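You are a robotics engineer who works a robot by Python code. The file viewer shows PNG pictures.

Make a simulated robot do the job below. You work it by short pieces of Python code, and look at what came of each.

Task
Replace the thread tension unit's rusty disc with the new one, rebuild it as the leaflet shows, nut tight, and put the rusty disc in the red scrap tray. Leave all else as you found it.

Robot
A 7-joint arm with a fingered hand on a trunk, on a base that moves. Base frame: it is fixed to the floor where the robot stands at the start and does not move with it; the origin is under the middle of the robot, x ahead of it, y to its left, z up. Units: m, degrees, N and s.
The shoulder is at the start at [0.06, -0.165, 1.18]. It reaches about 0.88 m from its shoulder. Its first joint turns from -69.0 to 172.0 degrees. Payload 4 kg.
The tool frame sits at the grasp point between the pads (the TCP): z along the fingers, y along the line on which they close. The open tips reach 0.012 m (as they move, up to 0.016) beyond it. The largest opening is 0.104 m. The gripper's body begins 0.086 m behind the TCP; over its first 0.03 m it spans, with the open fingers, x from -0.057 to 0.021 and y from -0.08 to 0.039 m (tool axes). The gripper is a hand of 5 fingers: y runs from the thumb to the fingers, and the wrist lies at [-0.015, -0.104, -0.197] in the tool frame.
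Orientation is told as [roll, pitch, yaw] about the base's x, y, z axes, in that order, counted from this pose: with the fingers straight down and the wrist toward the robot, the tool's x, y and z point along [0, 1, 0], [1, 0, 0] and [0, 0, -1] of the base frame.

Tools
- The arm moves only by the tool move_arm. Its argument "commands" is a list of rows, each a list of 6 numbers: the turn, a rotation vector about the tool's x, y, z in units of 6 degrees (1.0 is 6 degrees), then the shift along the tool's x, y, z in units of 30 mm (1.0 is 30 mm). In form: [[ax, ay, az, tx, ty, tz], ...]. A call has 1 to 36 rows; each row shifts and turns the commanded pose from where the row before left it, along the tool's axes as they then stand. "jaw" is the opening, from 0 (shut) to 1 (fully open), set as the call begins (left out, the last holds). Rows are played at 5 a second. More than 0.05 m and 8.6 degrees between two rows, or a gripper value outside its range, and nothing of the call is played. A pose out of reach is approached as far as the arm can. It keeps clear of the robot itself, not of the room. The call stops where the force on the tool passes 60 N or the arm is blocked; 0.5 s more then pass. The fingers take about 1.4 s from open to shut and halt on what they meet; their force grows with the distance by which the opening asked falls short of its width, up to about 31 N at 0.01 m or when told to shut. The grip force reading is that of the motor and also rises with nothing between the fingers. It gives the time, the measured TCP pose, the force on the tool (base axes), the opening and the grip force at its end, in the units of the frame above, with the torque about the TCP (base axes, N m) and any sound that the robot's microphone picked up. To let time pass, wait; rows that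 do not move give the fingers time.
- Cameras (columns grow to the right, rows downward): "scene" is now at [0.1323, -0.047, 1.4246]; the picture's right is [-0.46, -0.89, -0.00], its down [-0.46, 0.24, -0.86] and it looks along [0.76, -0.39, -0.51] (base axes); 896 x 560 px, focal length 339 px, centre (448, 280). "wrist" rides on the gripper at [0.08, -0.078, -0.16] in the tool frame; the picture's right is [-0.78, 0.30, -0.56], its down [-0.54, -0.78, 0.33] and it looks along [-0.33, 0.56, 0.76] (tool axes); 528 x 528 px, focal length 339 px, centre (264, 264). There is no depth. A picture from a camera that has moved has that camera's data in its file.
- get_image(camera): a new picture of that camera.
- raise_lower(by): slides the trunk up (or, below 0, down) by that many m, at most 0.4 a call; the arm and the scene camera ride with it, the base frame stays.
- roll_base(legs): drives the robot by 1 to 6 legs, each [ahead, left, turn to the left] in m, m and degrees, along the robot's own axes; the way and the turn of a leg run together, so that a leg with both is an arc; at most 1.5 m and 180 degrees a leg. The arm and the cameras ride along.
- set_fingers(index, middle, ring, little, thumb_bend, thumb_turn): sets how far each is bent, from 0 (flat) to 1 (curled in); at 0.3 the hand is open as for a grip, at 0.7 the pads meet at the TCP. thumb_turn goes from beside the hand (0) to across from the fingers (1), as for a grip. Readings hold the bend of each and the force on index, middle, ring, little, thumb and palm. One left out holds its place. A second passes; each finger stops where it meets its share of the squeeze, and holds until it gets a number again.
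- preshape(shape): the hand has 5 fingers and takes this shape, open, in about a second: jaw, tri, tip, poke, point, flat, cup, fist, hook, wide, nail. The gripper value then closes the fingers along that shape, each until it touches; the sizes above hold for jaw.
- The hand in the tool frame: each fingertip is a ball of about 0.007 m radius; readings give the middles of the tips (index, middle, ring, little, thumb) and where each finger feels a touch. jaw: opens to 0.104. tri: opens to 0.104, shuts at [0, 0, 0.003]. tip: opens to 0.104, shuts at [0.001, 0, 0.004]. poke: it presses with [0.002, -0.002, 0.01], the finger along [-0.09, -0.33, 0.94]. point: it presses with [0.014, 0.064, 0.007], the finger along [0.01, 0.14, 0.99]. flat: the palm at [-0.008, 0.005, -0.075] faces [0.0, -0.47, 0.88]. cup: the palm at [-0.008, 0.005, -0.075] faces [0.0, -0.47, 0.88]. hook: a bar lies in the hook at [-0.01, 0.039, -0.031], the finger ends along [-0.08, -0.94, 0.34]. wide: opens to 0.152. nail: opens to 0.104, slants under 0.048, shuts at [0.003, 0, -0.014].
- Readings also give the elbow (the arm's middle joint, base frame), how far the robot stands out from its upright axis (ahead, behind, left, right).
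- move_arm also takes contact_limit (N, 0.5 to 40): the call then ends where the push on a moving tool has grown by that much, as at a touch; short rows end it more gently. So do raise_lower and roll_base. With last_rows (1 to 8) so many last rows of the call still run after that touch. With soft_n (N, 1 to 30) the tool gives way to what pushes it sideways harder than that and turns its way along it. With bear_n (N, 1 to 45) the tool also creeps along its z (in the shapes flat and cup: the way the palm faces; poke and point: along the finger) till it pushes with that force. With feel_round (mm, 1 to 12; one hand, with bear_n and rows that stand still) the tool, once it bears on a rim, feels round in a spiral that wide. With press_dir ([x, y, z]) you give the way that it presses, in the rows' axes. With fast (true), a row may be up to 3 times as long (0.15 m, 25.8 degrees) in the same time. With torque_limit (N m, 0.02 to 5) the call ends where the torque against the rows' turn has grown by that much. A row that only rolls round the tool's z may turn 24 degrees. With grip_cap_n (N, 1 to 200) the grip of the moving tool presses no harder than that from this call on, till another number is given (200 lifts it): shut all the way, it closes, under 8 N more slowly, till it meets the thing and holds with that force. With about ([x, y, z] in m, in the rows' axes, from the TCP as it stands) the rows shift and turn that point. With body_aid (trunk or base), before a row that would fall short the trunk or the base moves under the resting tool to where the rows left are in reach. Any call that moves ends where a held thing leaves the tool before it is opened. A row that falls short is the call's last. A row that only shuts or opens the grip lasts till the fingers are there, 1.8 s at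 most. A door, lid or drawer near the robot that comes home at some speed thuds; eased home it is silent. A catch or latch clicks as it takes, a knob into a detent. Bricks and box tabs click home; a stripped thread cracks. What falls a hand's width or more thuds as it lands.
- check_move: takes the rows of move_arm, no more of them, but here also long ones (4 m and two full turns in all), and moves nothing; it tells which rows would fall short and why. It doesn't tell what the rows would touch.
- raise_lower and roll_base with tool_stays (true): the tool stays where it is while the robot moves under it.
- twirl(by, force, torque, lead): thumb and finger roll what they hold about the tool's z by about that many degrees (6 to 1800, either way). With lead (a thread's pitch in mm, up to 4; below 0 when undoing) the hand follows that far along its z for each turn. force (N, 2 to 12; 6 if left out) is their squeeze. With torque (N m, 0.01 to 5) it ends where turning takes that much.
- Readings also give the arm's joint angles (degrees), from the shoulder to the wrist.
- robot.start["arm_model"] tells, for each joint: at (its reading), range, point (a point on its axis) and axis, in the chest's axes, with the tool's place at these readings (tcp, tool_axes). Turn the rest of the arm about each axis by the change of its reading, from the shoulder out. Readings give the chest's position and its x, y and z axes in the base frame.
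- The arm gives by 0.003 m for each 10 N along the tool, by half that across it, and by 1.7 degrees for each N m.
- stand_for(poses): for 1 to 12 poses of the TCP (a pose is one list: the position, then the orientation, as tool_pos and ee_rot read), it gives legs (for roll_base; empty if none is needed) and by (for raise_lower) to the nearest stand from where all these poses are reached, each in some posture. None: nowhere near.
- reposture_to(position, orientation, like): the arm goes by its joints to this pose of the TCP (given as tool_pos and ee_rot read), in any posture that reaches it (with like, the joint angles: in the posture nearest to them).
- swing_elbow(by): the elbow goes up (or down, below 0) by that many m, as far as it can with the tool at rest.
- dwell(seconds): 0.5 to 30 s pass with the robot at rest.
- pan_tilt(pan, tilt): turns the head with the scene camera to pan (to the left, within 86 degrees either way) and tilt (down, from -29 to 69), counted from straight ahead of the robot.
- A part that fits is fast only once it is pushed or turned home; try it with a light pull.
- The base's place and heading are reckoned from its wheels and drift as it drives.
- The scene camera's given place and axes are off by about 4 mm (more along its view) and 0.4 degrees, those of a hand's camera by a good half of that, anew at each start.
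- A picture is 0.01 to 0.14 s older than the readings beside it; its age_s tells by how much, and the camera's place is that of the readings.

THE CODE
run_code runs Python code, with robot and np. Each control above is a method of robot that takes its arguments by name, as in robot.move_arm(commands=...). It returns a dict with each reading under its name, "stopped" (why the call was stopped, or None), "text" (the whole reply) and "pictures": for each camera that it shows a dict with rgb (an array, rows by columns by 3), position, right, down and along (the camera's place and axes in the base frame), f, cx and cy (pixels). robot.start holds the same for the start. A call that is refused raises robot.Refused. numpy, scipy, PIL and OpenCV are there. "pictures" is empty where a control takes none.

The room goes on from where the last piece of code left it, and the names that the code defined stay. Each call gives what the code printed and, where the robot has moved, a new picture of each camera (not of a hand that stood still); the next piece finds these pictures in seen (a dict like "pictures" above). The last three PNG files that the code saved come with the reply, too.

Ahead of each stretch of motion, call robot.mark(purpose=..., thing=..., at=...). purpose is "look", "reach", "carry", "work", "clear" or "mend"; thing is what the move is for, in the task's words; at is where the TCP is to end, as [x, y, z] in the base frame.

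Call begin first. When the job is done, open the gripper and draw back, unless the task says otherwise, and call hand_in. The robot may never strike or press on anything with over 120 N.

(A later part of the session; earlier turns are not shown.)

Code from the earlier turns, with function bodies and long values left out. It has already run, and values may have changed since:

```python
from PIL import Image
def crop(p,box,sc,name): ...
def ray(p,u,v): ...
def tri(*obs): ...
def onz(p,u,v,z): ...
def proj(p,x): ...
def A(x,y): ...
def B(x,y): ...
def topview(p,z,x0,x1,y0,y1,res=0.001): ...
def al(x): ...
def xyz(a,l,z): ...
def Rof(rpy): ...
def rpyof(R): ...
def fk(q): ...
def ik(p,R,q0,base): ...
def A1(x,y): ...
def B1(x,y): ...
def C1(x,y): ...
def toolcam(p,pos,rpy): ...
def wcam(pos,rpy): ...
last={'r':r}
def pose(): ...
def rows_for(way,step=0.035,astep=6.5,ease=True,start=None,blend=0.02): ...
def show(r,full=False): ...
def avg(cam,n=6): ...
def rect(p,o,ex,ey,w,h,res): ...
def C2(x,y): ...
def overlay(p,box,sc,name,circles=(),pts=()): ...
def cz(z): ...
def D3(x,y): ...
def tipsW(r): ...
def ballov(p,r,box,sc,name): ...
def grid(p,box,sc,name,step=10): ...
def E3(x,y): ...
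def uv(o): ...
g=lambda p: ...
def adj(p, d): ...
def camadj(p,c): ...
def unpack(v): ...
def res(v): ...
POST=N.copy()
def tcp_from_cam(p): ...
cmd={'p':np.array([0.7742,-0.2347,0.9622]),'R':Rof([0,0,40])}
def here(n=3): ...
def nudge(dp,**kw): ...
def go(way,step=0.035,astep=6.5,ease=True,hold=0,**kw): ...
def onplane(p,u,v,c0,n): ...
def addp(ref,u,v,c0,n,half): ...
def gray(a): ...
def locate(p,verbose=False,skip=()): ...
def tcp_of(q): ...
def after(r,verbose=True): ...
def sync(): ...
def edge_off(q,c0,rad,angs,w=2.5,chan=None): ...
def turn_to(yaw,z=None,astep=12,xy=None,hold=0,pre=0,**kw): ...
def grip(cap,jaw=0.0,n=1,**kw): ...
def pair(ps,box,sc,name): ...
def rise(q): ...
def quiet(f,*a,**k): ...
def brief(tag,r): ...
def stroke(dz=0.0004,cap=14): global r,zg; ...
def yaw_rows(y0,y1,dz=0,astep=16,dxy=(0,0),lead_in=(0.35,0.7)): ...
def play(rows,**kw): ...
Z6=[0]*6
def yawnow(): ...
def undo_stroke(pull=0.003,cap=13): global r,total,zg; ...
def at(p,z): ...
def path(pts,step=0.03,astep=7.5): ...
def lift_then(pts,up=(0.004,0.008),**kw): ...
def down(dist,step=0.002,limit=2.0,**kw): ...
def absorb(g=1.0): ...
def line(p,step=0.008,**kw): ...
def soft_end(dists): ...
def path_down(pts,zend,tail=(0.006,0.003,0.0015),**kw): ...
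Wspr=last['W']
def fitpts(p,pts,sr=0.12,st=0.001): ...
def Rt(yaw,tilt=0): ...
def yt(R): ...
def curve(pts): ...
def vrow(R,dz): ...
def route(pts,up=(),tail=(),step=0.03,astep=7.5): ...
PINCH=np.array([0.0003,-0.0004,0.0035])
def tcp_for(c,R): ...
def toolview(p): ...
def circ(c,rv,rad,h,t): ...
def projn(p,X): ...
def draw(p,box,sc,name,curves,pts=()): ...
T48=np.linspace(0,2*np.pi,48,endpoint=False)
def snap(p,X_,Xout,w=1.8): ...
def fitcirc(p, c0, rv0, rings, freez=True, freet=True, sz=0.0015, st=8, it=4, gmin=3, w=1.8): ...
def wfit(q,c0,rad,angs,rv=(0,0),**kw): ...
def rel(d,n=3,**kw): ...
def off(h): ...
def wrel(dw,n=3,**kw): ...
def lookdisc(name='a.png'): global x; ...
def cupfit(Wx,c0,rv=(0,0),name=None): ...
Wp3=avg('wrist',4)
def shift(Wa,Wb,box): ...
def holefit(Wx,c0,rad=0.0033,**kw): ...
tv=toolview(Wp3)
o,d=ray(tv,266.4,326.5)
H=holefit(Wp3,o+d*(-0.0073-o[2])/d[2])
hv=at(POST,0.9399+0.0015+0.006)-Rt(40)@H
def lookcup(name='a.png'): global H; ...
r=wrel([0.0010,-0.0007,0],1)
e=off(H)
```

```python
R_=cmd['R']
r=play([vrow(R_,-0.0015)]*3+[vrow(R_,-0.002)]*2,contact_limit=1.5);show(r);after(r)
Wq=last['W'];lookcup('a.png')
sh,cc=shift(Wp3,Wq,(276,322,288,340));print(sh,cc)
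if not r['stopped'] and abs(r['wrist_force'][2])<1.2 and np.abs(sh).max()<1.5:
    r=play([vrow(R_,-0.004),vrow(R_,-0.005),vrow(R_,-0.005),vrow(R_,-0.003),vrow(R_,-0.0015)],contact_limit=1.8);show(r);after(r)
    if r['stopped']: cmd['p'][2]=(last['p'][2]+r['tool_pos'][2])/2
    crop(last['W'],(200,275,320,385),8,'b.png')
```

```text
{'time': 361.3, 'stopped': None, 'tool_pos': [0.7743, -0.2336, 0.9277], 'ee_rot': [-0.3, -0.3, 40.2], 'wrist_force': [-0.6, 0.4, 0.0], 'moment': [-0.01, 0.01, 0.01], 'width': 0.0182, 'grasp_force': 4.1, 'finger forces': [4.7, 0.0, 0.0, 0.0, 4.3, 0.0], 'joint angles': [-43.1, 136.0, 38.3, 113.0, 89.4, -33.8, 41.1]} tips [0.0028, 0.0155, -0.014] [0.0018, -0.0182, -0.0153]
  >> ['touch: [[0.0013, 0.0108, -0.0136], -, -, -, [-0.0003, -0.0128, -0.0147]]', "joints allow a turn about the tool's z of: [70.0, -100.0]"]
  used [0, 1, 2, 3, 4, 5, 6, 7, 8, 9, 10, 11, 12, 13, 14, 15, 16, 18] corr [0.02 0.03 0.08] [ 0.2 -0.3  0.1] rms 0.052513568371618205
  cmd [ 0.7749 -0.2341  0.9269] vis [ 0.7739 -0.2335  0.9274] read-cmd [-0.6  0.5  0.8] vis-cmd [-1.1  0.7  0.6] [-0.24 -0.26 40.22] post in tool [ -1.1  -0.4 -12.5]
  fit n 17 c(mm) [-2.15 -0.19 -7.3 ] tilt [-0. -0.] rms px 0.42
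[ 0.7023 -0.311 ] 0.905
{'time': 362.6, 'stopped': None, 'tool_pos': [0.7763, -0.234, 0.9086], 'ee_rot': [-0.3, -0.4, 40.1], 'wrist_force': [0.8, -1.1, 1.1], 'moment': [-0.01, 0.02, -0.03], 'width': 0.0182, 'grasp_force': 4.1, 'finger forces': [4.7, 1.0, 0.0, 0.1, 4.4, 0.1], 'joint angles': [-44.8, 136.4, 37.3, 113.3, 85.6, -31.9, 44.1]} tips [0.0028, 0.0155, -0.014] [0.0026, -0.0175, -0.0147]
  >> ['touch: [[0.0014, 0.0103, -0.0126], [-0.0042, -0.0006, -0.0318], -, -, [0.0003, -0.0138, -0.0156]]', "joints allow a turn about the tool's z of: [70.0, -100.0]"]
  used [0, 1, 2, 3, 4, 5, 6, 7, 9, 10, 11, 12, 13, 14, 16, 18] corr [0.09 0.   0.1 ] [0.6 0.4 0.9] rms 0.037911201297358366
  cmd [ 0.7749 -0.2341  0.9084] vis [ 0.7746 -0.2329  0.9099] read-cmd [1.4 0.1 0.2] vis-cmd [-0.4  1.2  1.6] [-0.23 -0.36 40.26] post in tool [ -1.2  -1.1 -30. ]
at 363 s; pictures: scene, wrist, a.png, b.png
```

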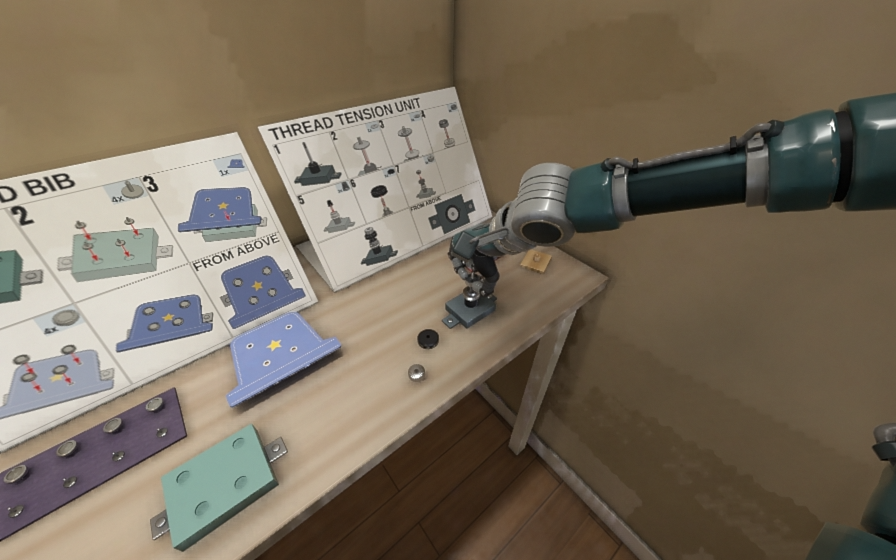

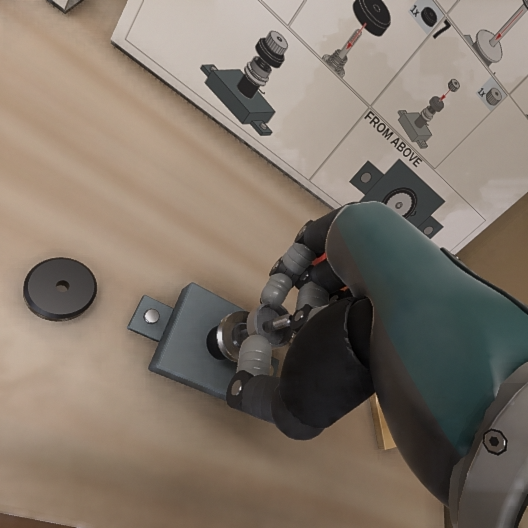

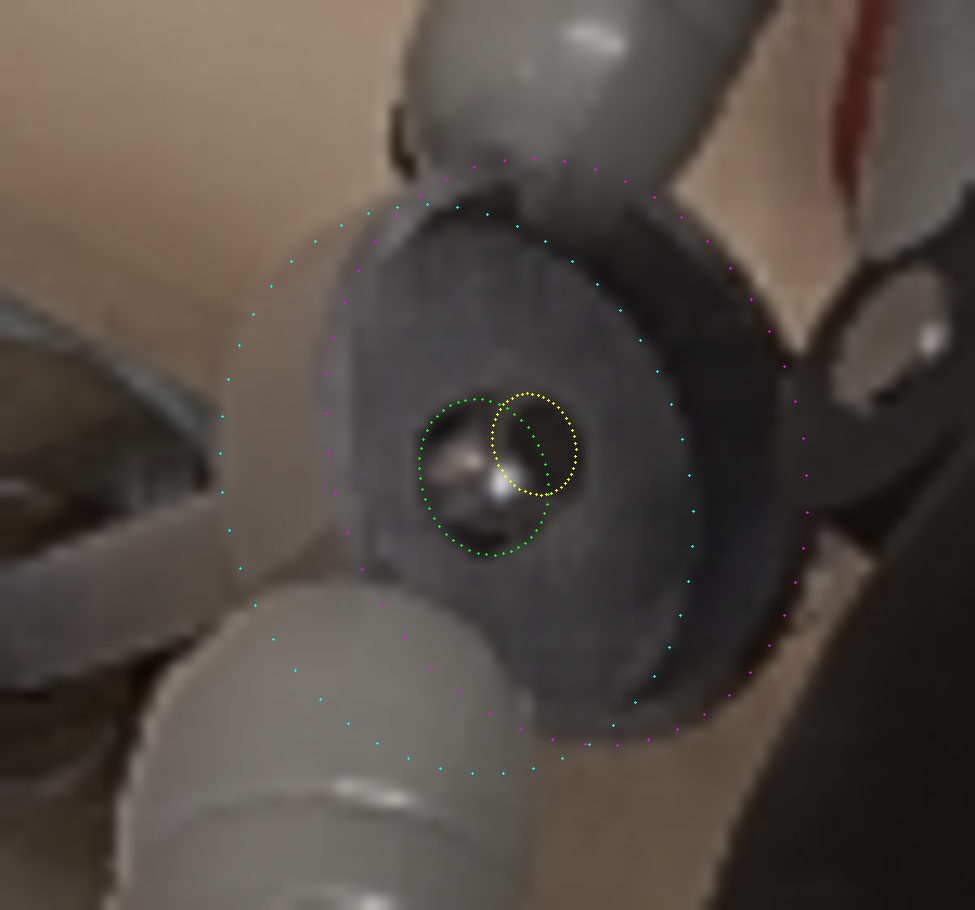

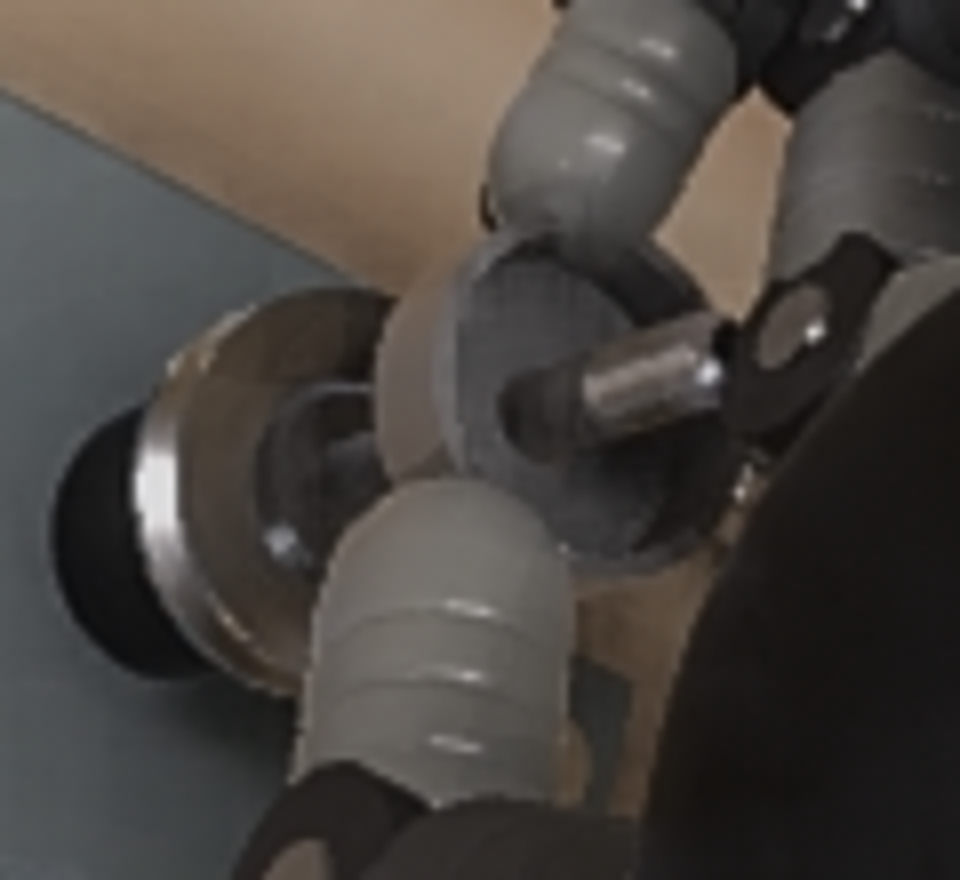

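```python
robot.mark(purpose="clear",thing="spring cup (let go on the post)",at=cmd['p'].tolist())
r=play([Z6],jaw=0.35);show(r);after(r)
C4=[(cz(0.9399),0.0021),(cz(0.9055),0.012),(cz(0.897),0.012),(cz(0.895),0.015),(cz(0.889),0.015),(cz(0.8668),0.011)]
overlay(last['q'],(190,280,300,380),10,'a.png',C4)
```

```text
{'time': 364.1, 'stopped': None, 'tool_pos': [0.7766, -0.2341, 0.9083], 'ee_rot': [-0.3, -0.3, 40.2], 'wrist_force': [1.8, -0.4, 1.4], 'moment': [0.0, 0.03, 0.02], 'width': 0.0357, 'grasp_force': 0.1, 'finger forces': [0.0, 2.4, 0.1, 0.1, 0.0, 0.1], 'joint angles': [-44.9, 136.4, 37.3, 113.2, 85.7, -31.9, 44.0]} tips [0.0023, 0.0248, -0.0134] [0.0007, -0.0265, -0.0153]
  >> ['mean force: [0.96, -0.72, 1.42]', 'touch: [-, [-0.0044, 0.0018, -0.0309], -, -, -]', "joints allow a turn about the tool's z of: [70.0, -100.0]"]
  used [0, 1, 2, 3, 4, 5, 6, 7, 9, 10, 11, 12, 13, 14, 16, 18] corr [0.09 0.04 0.06] [0.7 0.1 0.5] rms 0.058468294614635014
  cmd [ 0.7749 -0.2341  0.9084] vis [ 0.7748 -0.2335  0.9093] read-cmd [ 1.7  0.  -0.1] vis-cmd [-0.2  0.6  0.9] [-0.16 -0.29 40.21] post in tool [ -0.5  -0.9 -30.7]
at 364 s; pictures: scene, wrist, a.png
```

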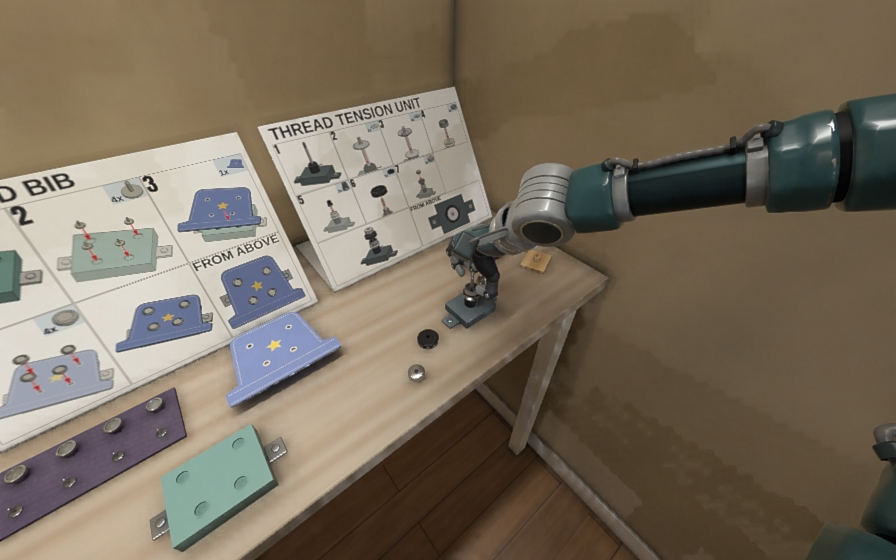

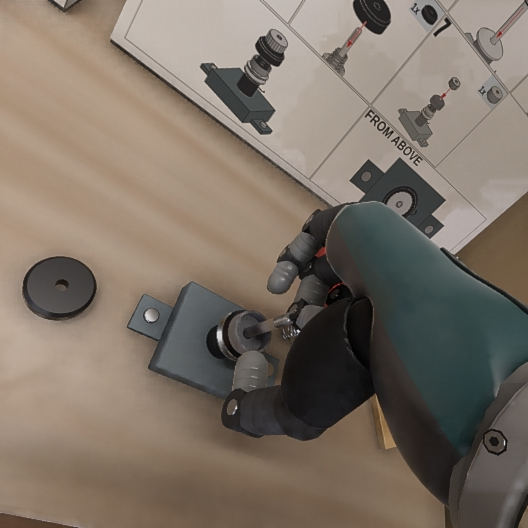

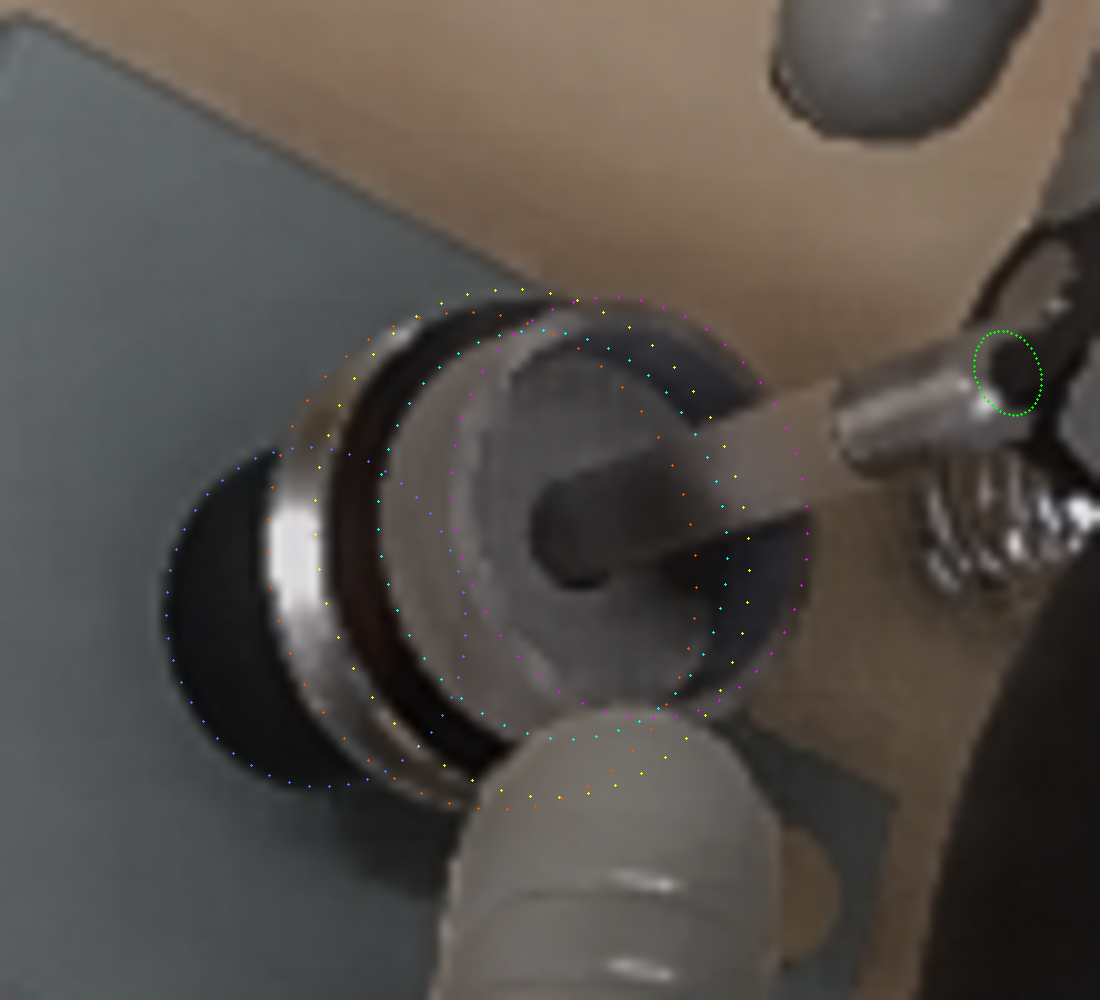

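```python
S=avg('scene',4);W=avg('wrist',4)
Image.fromarray(S['rgb']).save('s.png');crop(W,(0,0,528,528),1.7,'w.png');crop(Wspr,(0,0,528,528),1.7,'wspr.png')
```

```text
at 364 s; pictures: s.png, w.png, wspr.png
```

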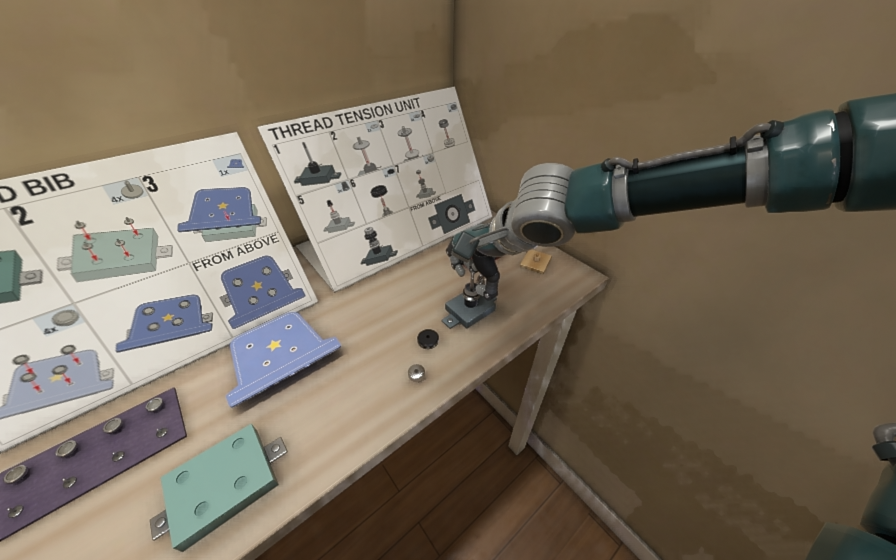

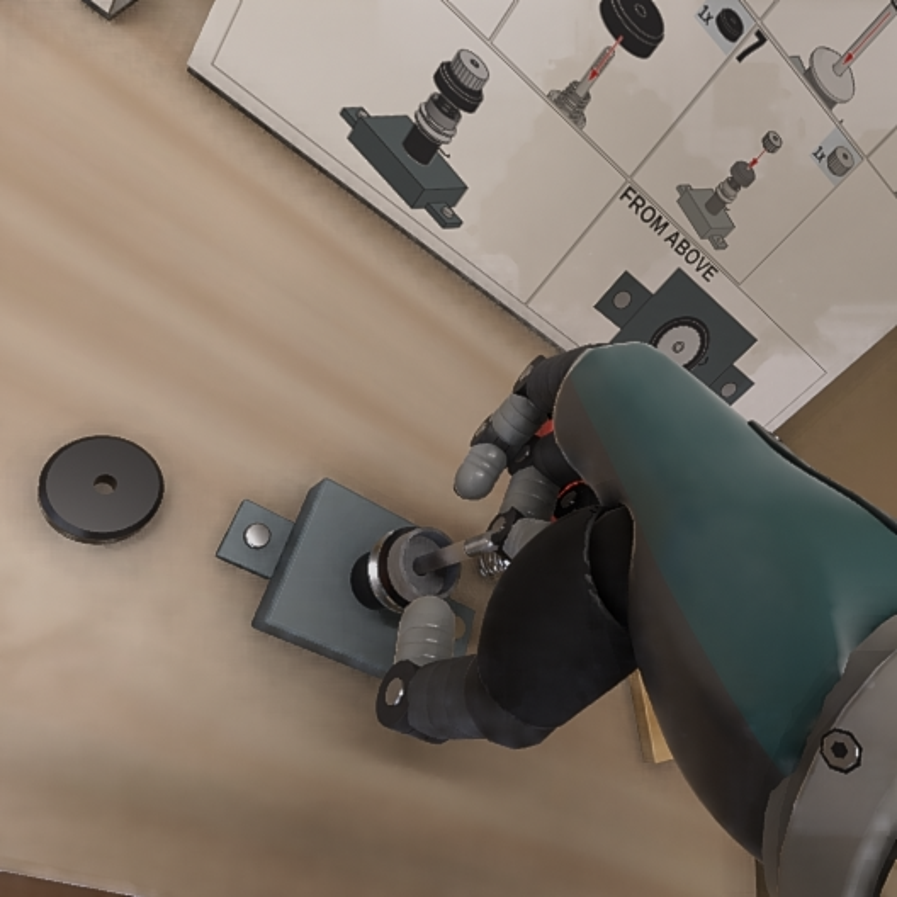

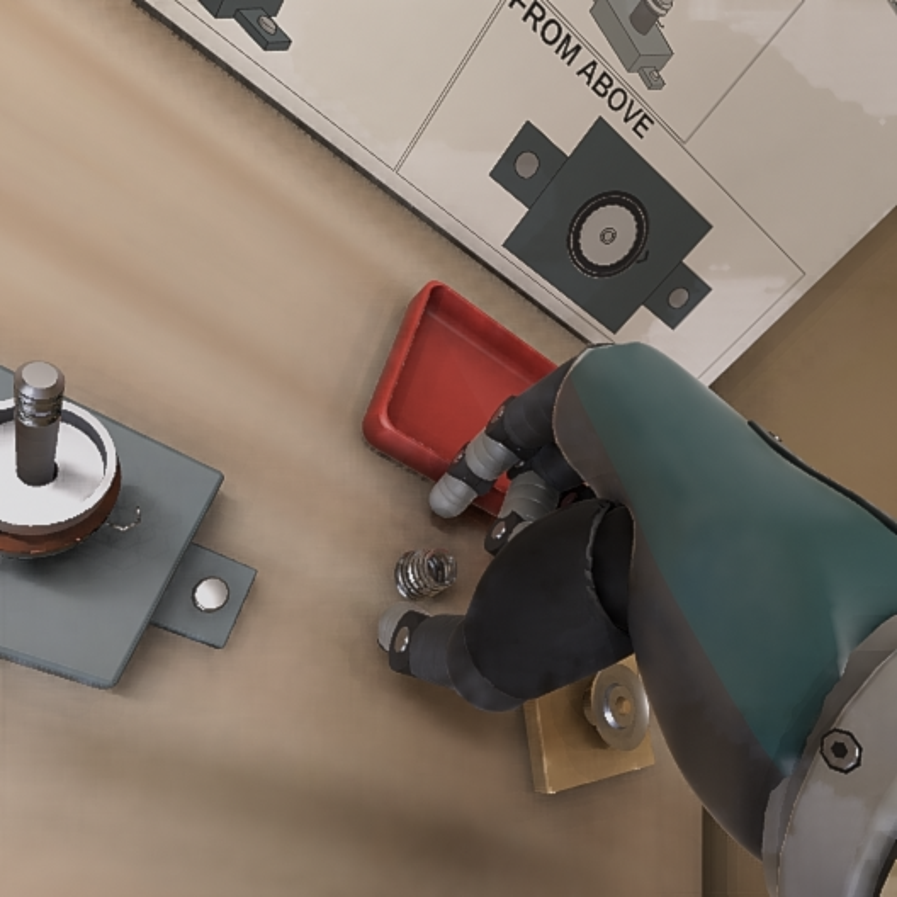

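```python
SP=np.array([0.8745,-0.2865])
robot.mark(purpose='reach',thing='spring',at=[0.8745,-0.2865,0.866])
r=play(route([(np.array([0.783,-0.239,0.966]),40,0),(np.array([0.835,-0.266,0.966]),40,0),(at(SP,0.93),40,0)],up=(0.006,0.014,0.02),step=0.025));show(r)
r=show(robot.preshape(shape='tip'))
r=play([vrow(cmd['R'],-d) for d in (0.002,0.004,0.006,0.008,0.008,0.007,0.005,0.003)],jaw=0.33);show(r);after(r)
q=last['q']
overlay(q,(170,250,370,420),5,'a.png',[(at(SP,0.85),0.009),(at(SP,0.868),0.0065)])
```

```text
{'time': 366.5, 'stopped': None, 'tool_pos': [0.8731, -0.2873, 0.9295], 'ee_rot': [-0.1, -0.2, 40.1], 'wrist_force': [-0.3, 0.1, 0.4], 'moment': [0.01, 0.0, 0.0], 'width': 0.0357, 'grasp_force': 0.1, 'finger forces': [0.0, 0.1, 0.0, 0.0, 0.0, 0.0], 'joint angles': [-52.9, 132.8, 44.3, 91.7, 108.2, -37.2, 9.8]} tips [0.0023, 0.0248, -0.0134] [0.0004, -0.026, -0.0149]
  >> ["joints allow a turn about the tool's z of: [80.0, -70.0]"]
{'time': 367.4, 'stopped': None, 'tool_pos': [0.873, -0.2874, 0.9298], 'ee_rot': [-0.2, -0.2, 40.1], 'wrist_force': [-0.5, 0.4, -0.8], 'moment': [0.02, 0.0, -0.02], 'width': 0.0994, 'grasp_force': 0.1, 'finger forces': [0.0, 0.0, 0.0, 0.0, 0.0, 0.1], 'joint angles': [-52.8, 132.8, 44.2, 91.8, 108.1, -37.1, 9.9]} tips [-0.0011, 0.0578, 0.0017] [0.0013, -0.0575, 0.0017]
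{'time': 369.4, 'stopped': None, 'tool_pos': [0.8761, -0.286, 0.8879], 'ee_rot': [-0.1, -0.2, 40.1], 'wrist_force': [0.6, 0.1, 0.4], 'moment': [-0.02, 0.0, -0.01], 'width': 0.0351, 'grasp_force': 0.1, 'finger forces': [0.0, 0.0, 0.0, 0.1, 0.0, 0.0], 'joint angles': [-56.6, 133.6, 42.2, 92.0, 105.0, -31.8, 12.1]} tips [0.0, 0.0247, 0.004] [0.0007, -0.0251, 0.0026]
  >> ["joints allow a turn about the tool's z of: [80.0, -60.0]"]
  used [7, 10, 11, 12] corr [ 0.09  0.23 -0.  ] [-1.2  0.1 -0. ] rms 0.04272260139628073
  cmd [ 0.8745 -0.2865  0.887 ] vis [ 0.8737 -0.2855  0.887 ] read-cmd [1.6 0.5 0.9] vis-cmd [-0.8  1.  -0. ] [ 0.   -0.14 40.21] post in tool [103.1 -43.  -53.1]
at 369 s; pictures: scene, wrist, a.png
```

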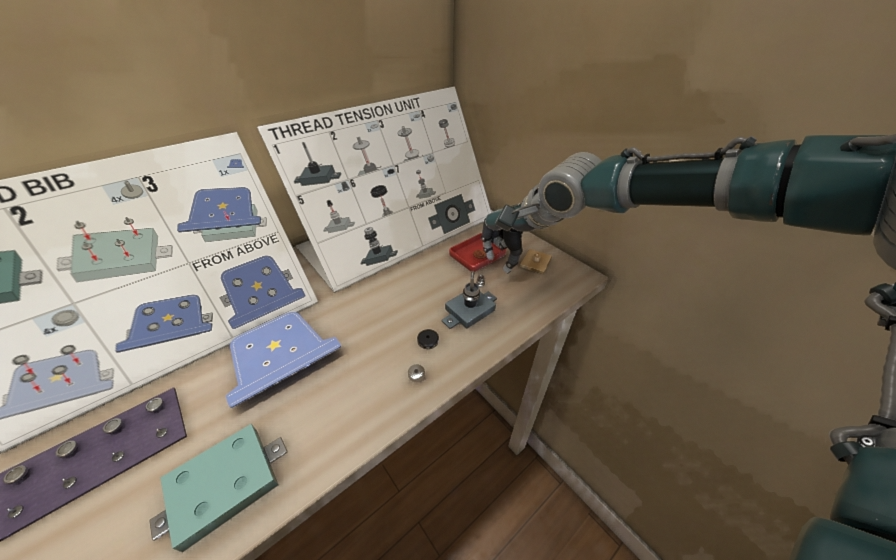

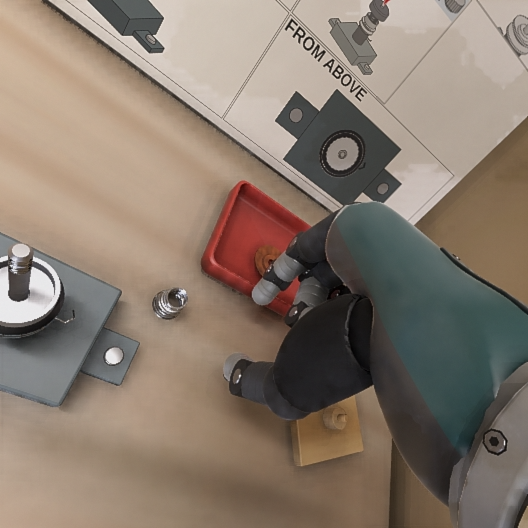

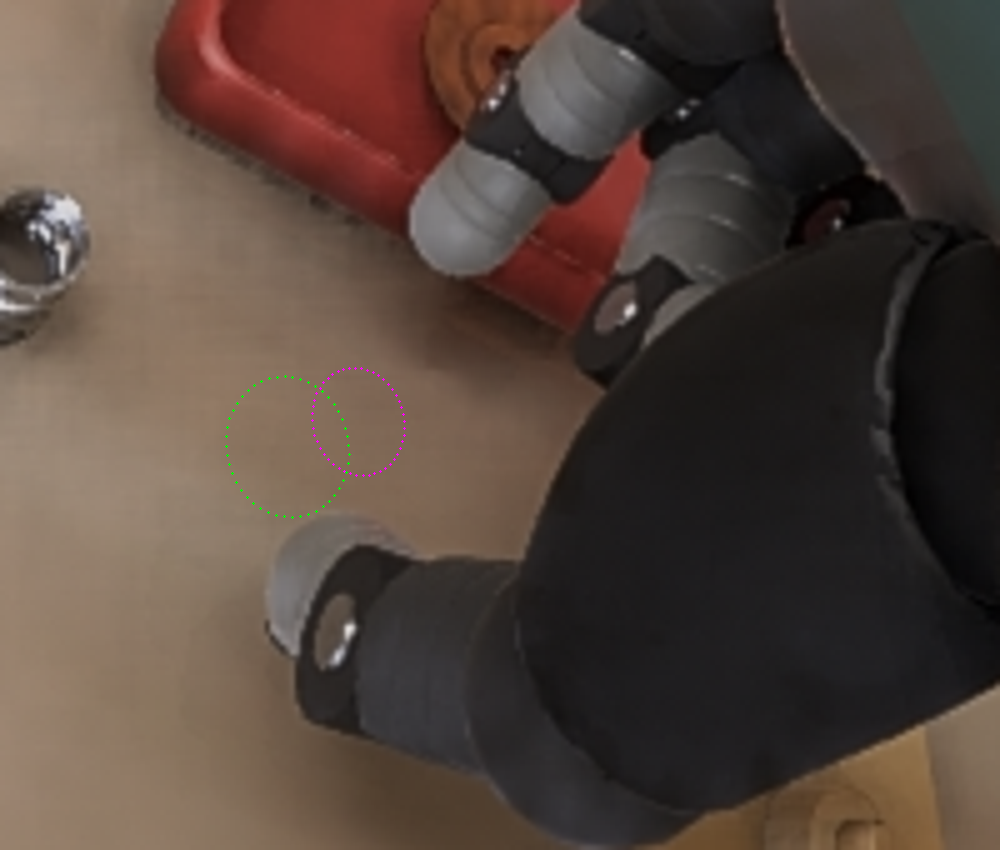

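```python
q=last['q']
print('now',onz(q,165,306,0.85),onz(q,177,297,0.868))
qW=locate(W)
print('prev',onz(qW,290,331,0.855), proj(qW,at(SP,0.855)))
crop(q,(135,270,205,340),12,'a.png')
crop(W,(255,295,325,365),12,'b.png')
S2=avg('scene',6)
pair([S,S2],(440,230,560,330),6,'c.png')
print(proj(S2,at(SP,0.859)))
```

```text
now [ 0.8438 -0.2524  0.85  ] [ 0.8448 -0.252   0.868 ]
prev [ 0.8408 -0.2515  0.855 ] [333.3039 354.3888]
[497.4883 270.3509]
at 369 s; pictures: a.png, b.png, c.png
```

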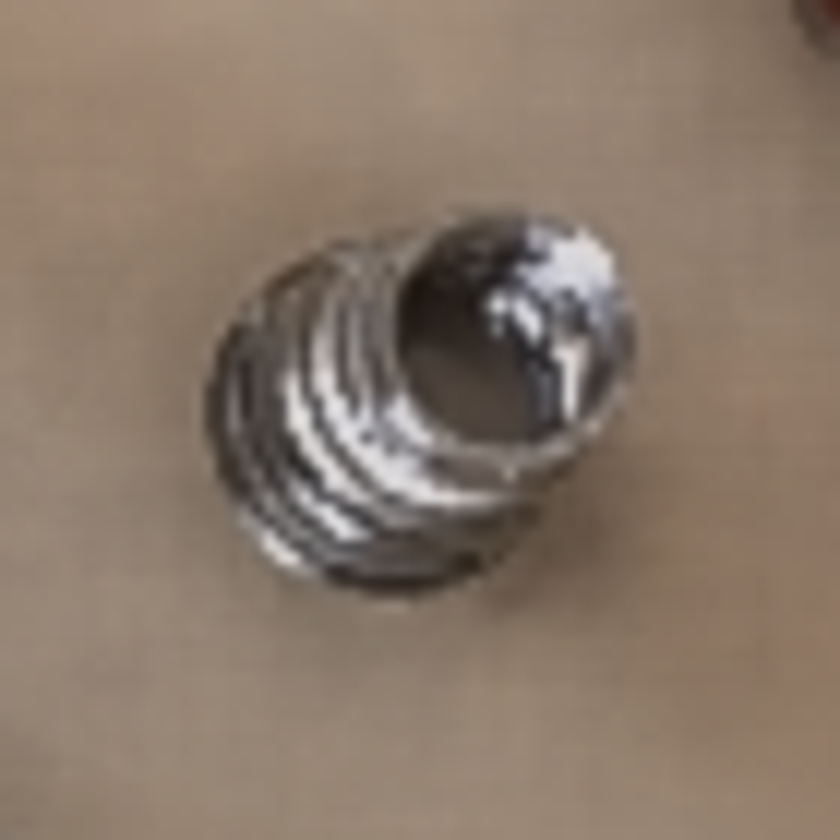

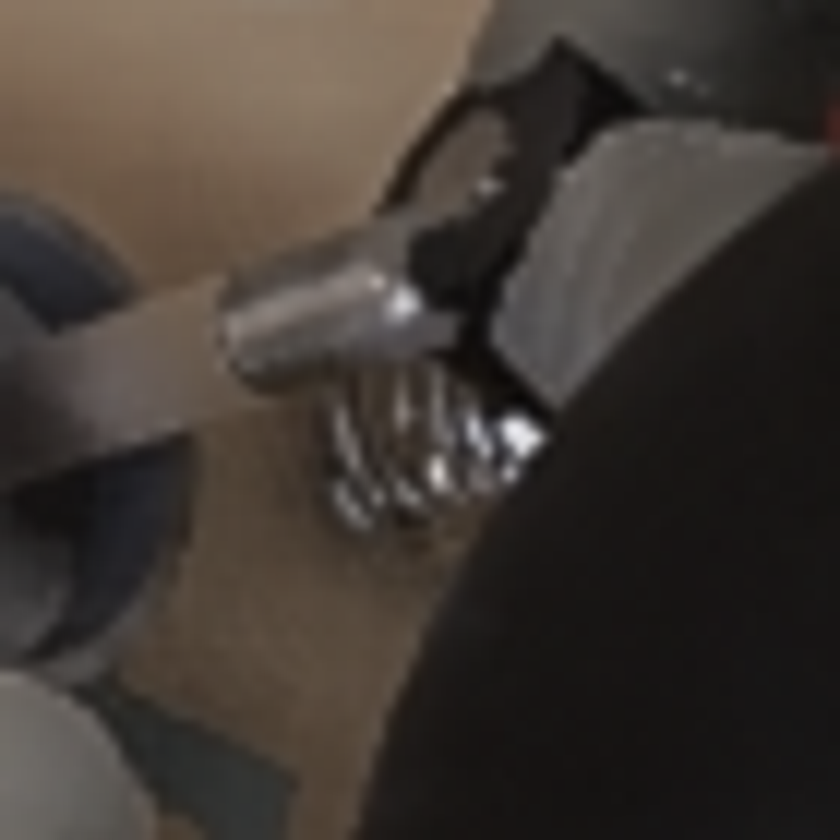

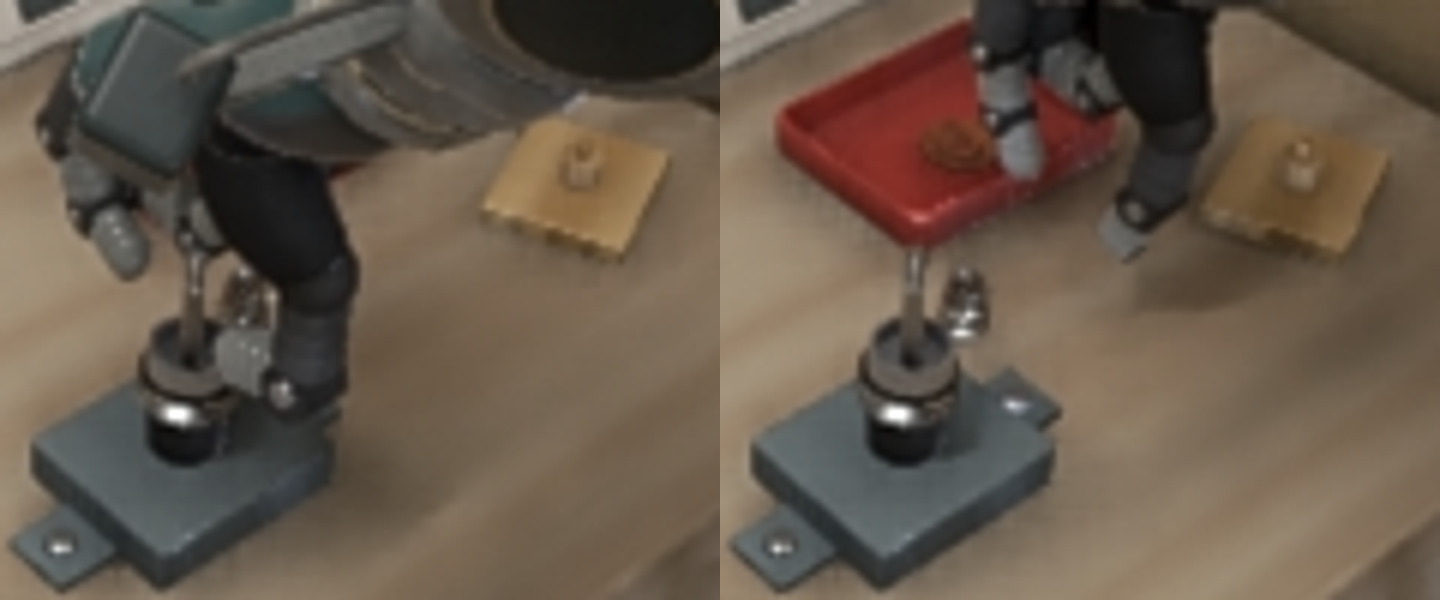

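```python
q=last['q'];S2a=S2
print('tab rivet',onz(q,113,355,0.854),'tab corners',[onz(q,*u,0.853) for u in [(139,341),(121,385),(107,329),(82,375)]])
print('block corners',[onz(q,*u,0.8668) for u in [(121,290),(55,404)]])
print(tri((q,177.9,297.5),(S2,480.8,276.0)))
for c,h in [((0.8442,-0.2522),0.019)]:
    overlay(q,(135,270,205,340),12,'a.png',[(at(c,0.851),0.0095),(at(c,0.85+h),0.0065)])
R=Rt(40)
for u in [(139,341),(121,385),(113,355)]:
    print(R.T@(onz(q,*u,0.853)-at((0.8442,-0.2522),0.866))*1000)
print(R.T@(onz(q,121,290,0.8668)-at((0.8442,-0.2522),0.866))*1000)
```

```text
tab rivet [ 0.8067 -0.2678  0.854 ] tab corners [array([ 0.8216, -0.2661,  0.853 ]), array([ 0.8055, -0.2835,  0.853 ]), array([ 0.8087, -0.2539,  0.853 ]), array([ 0.7909, -0.271 ,  0.853 ])]
block corners [array([ 0.8183, -0.2387,  0.8668]), array([ 0.7759, -0.2781,  0.8668])]
(array([ 0.8455, -0.2527,  0.867 ]), [0.0004, 0.0004])
[  3.8711 -26.2352  13.    ]
[  0.9176 -49.7316  13.    ]
[ 12.0201 -38.5074  13.    ]
[ 26.9744 -11.2101  -0.8   ]
at 369 s; pictures: a.png
```

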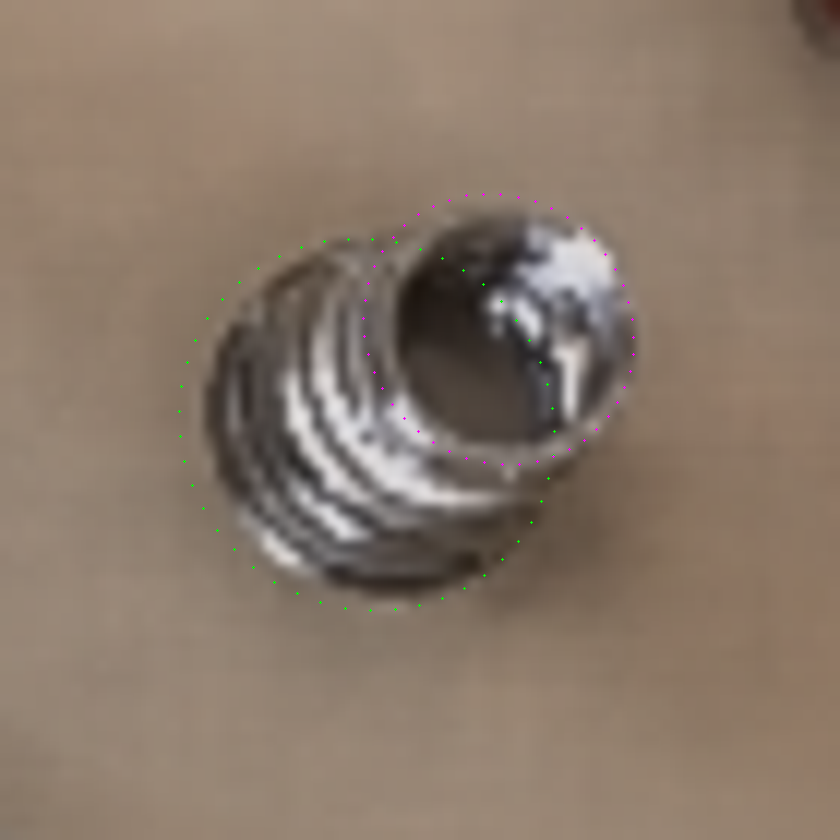

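```python
SP=np.array([0.8446,-0.2524])
absorb(0.5)
robot.mark(purpose='reach',thing='spring',at=[0.8446,-0.2524,0.867])
r=play(route([(at(SP+[0.008,-0.009],0.884),40,0),(at(SP,0.8668),40,0)],tail=(0.005,0.003,0.002),step=0.012),jaw=0.29,contact_limit=3);show(r);after(r)
q=last['q']
overlay(q,(190,270,320,400),7,'a.png',[(at(SP,0.851),0.009),(at(SP,0.869),0.0065)],[last['p']+last['R']@PINCH])
print('spring in tool',last['R'].T@(at(SP,0.869)-last['p'])*1000)
```

```text
{'time': 372.4, 'stopped': None, 'tool_pos': [0.8439, -0.2513, 0.8677], 'ee_rot': [-0.1, -0.2, 40.1], 'wrist_force': [0.2, -0.9, -0.1], 'moment': [-0.01, 0.0, 0.04], 'width': 0.0315, 'grasp_force': 0.1, 'finger forces': [0.1, 0.0, 0.1, 0.1, 0.0, 0.1], 'joint angles': [-54.8, 138.1, 37.4, 98.6, 95.2, -26.4, 27.7]} tips [0.0017, 0.0216, 0.0038] [0.0001, -0.0229, 0.0041]
  >> ["joints allow a turn about the tool's z of: [0.0, 0.0]"]
  used [7, 10, 11, 12] corr [0.05 0.13 0.01] [-0.7  0.3 -0.2] rms 0.030344712127400853
  cmd [ 0.8446 -0.2524  0.8668] vis [ 0.8444 -0.2524  0.8677] read-cmd [-0.7  1.1  0.9] vis-cmd [-0.2 -0.   0.9] [-0.03 -0.18 40.21] post in tool [ 58.9 -41.9 -72.4]
spring in tool [-0.1088  0.1425 -1.3274]
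at 372 s; pictures: scene, wrist, a.png
```

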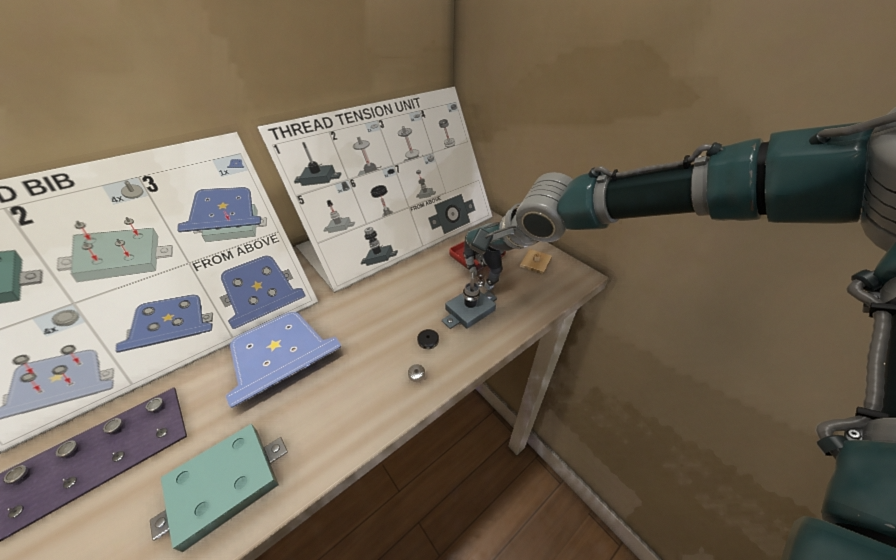

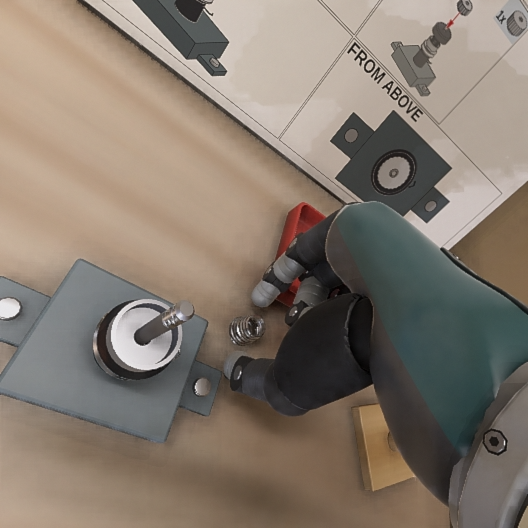

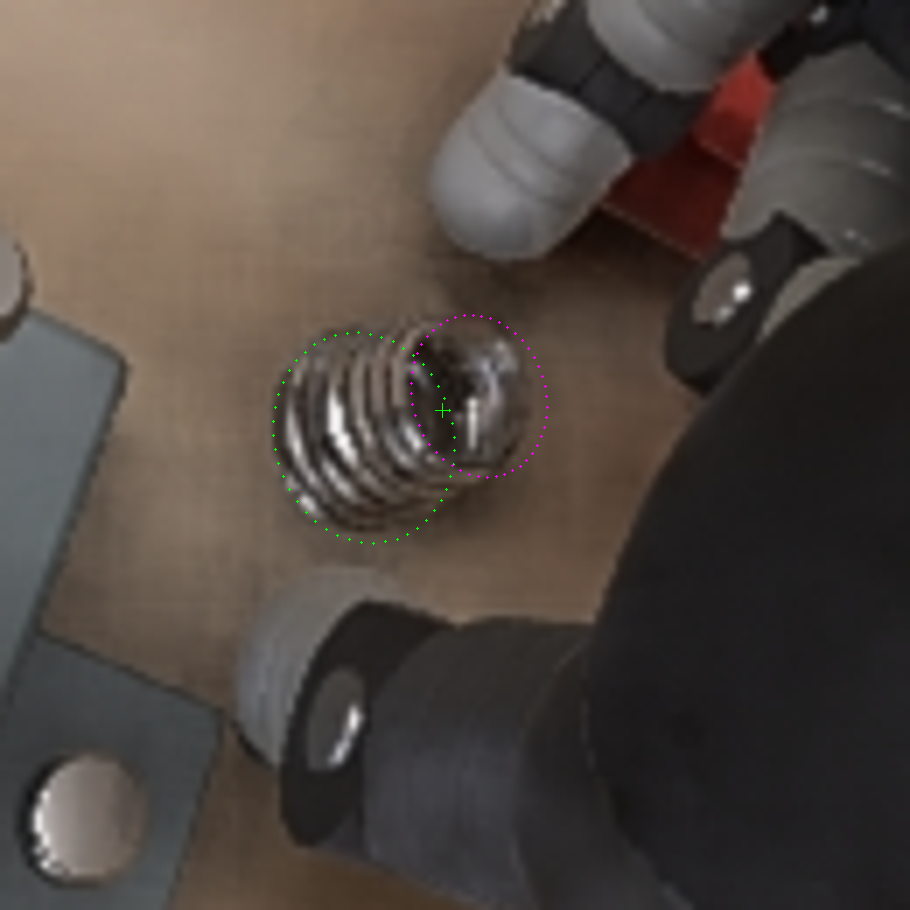

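```python
r=play([[0,0,0,0.0003/0.03,0.0003/0.03,0.0012/0.03],[0,0,0,0,0,0.0008/0.03]]+[Z6]*5,jaw=0,grip_cap_n=5);show(r);after(r)
Wg=last['W'];q=last['q']
overlay(q,(190,270,320,400),7,'a.png',[(at(SP,0.851),0.009),(at(SP,0.867),0.0065)],[last['p']+last['R']@PINCH])
```

```text
{'time': 374.2, 'stopped': 'stopped in row 7: the held thing left the tool; the commanded pose is now the measured one', 'tool_pos': [0.8454, -0.2521, 0.8668], 'ee_rot': [-0.1, -0.2, 40.1], 'wrist_force': [-0.7, -0.5, -0.1], 'moment': [0.01, 0.01, -0.03], 'width': 0.0, 'grasp_force': 4.6, 'finger forces': [0.0, 0.1, 0.0, 0.1, 0.1, 0.1], 'joint angles': [-55.0, 138.2, 37.3, 98.5, 95.0, -26.2, 28.0]} tips [0.0011, 0.0054, 0.0038] [-0.0002, -0.0071, 0.0031]
  >> ['mean force: [0.08, -0.14, 0.3]', "joints allow a turn about the tool's z of: [0.0, 0.0]", 'stopped in row 7: the held thing left the tool; the commanded pose is now the measured one']
  used [7, 10, 11, 12] corr [ 0.13  0.1  -0.  ] [-0.5  0.5  0.1] rms 0.042187620937173015
  cmd [ 0.8446 -0.252   0.8648] vis [ 0.8441 -0.2513  0.8653] read-cmd [ 0.8 -0.1  2. ] vis-cmd [-0.5  0.7  0.5] [-0.04 -0.3  40.19] post in tool [ 57.8 -42.2 -74.9]
at 374 s; pictures: scene, wrist, a.png
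```

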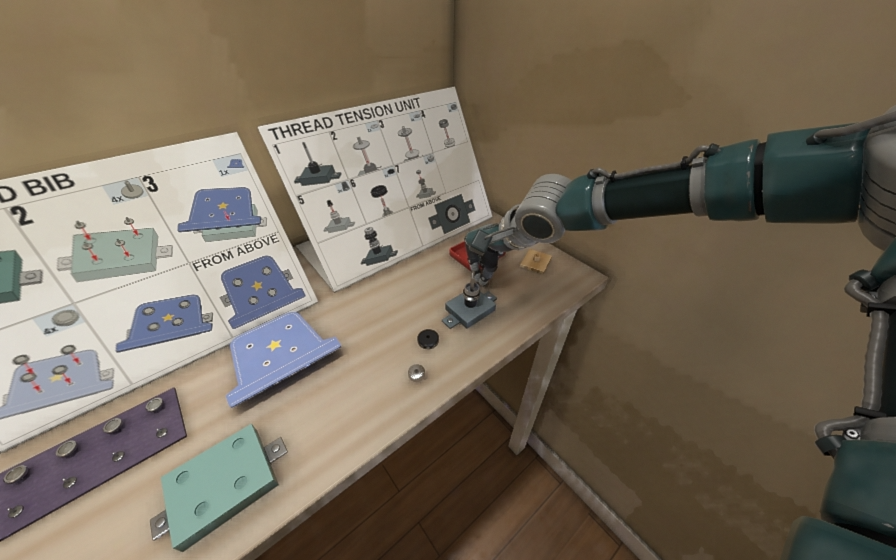

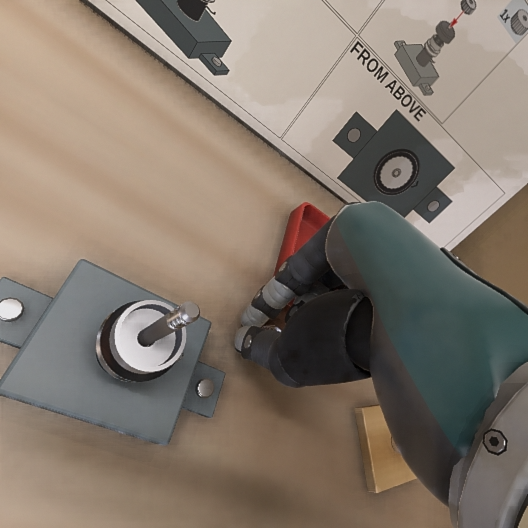

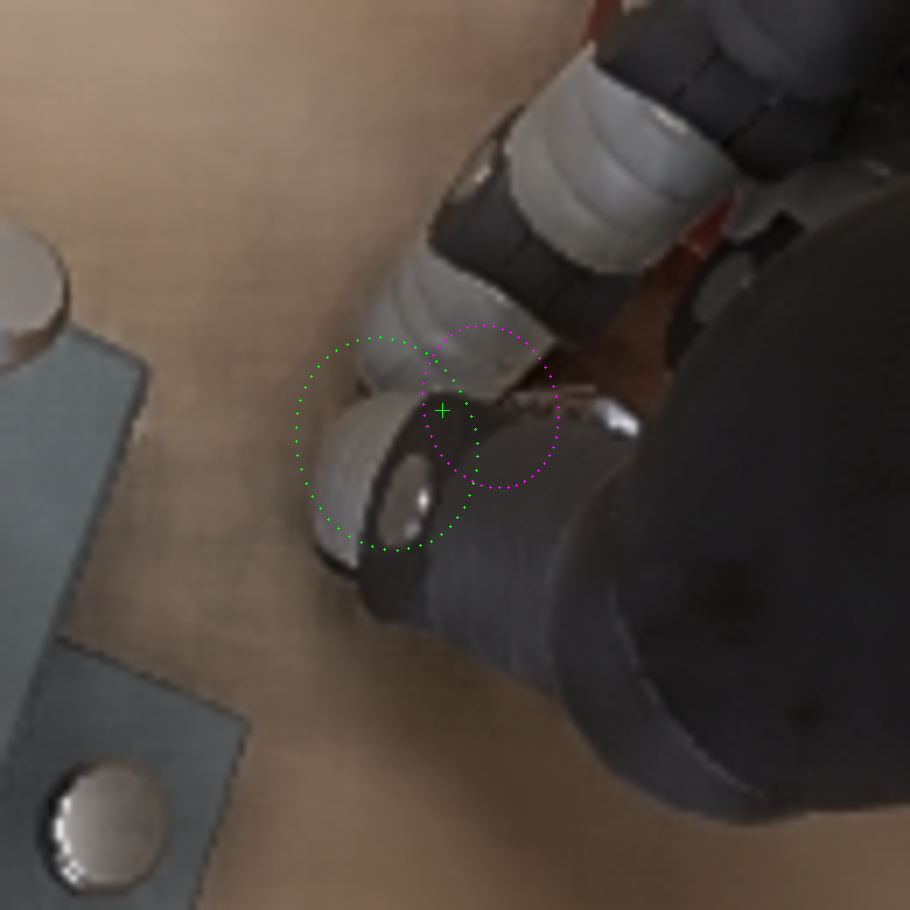

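```python
cmd['p']=np.array(r['tool_pos']);cmd['R']=Rof(r['ee_rot'])
robot.mark(purpose='mend',thing='spring',at=[0.845,-0.252,0.879])
r=play([Z6]+[vrow(cmd['R'],d) for d in (0.003,0.005,0.004)],jaw=0.36);show(r);after(r)
q=last['q']
crop(q,(190,270,320,400),7,'a.png')
S2=avg('scene',6);crop(S2,(440,230,560,330),7,'c.png')
```

```text
{'time': 376.3, 'stopped': None, 'tool_pos': [0.8457, -0.2537, 0.8785], 'ee_rot': [-0.2, -0.2, 40.1], 'wrist_force': [-0.1, 0.7, 0.1], 'moment': [0.01, 0.0, 0.02], 'width': 0.0381, 'grasp_force': 0.0, 'finger forces': [0.0, 0.1, 0.0, 0.0, 0.0, 0.1], 'joint angles': [-54.0, 137.8, 38.1, 98.5, 96.8, -27.7, 26.3]} tips [0.0001, 0.0261, 0.0038] [0.0008, -0.0265, 0.0033]
  >> ["joints allow a turn about the tool's z of: [0.0, -60.0]"]
  used [7, 10, 11, 12] corr [0.09 0.09 0.06] [-0.8  1.1 -0. ] rms 0.028367975455714168
  cmd [ 0.8454 -0.2521  0.8788] vis [ 0.8444 -0.252   0.877 ] read-cmd [ 0.3 -1.6 -0.3] vis-cmd [-1.   0.1 -1.8] [-0.09 -0.24 40.18] post in tool [ 58.5 -42.1 -63.2]
at 376 s; pictures: scene, wrist, a.png, c.png
```

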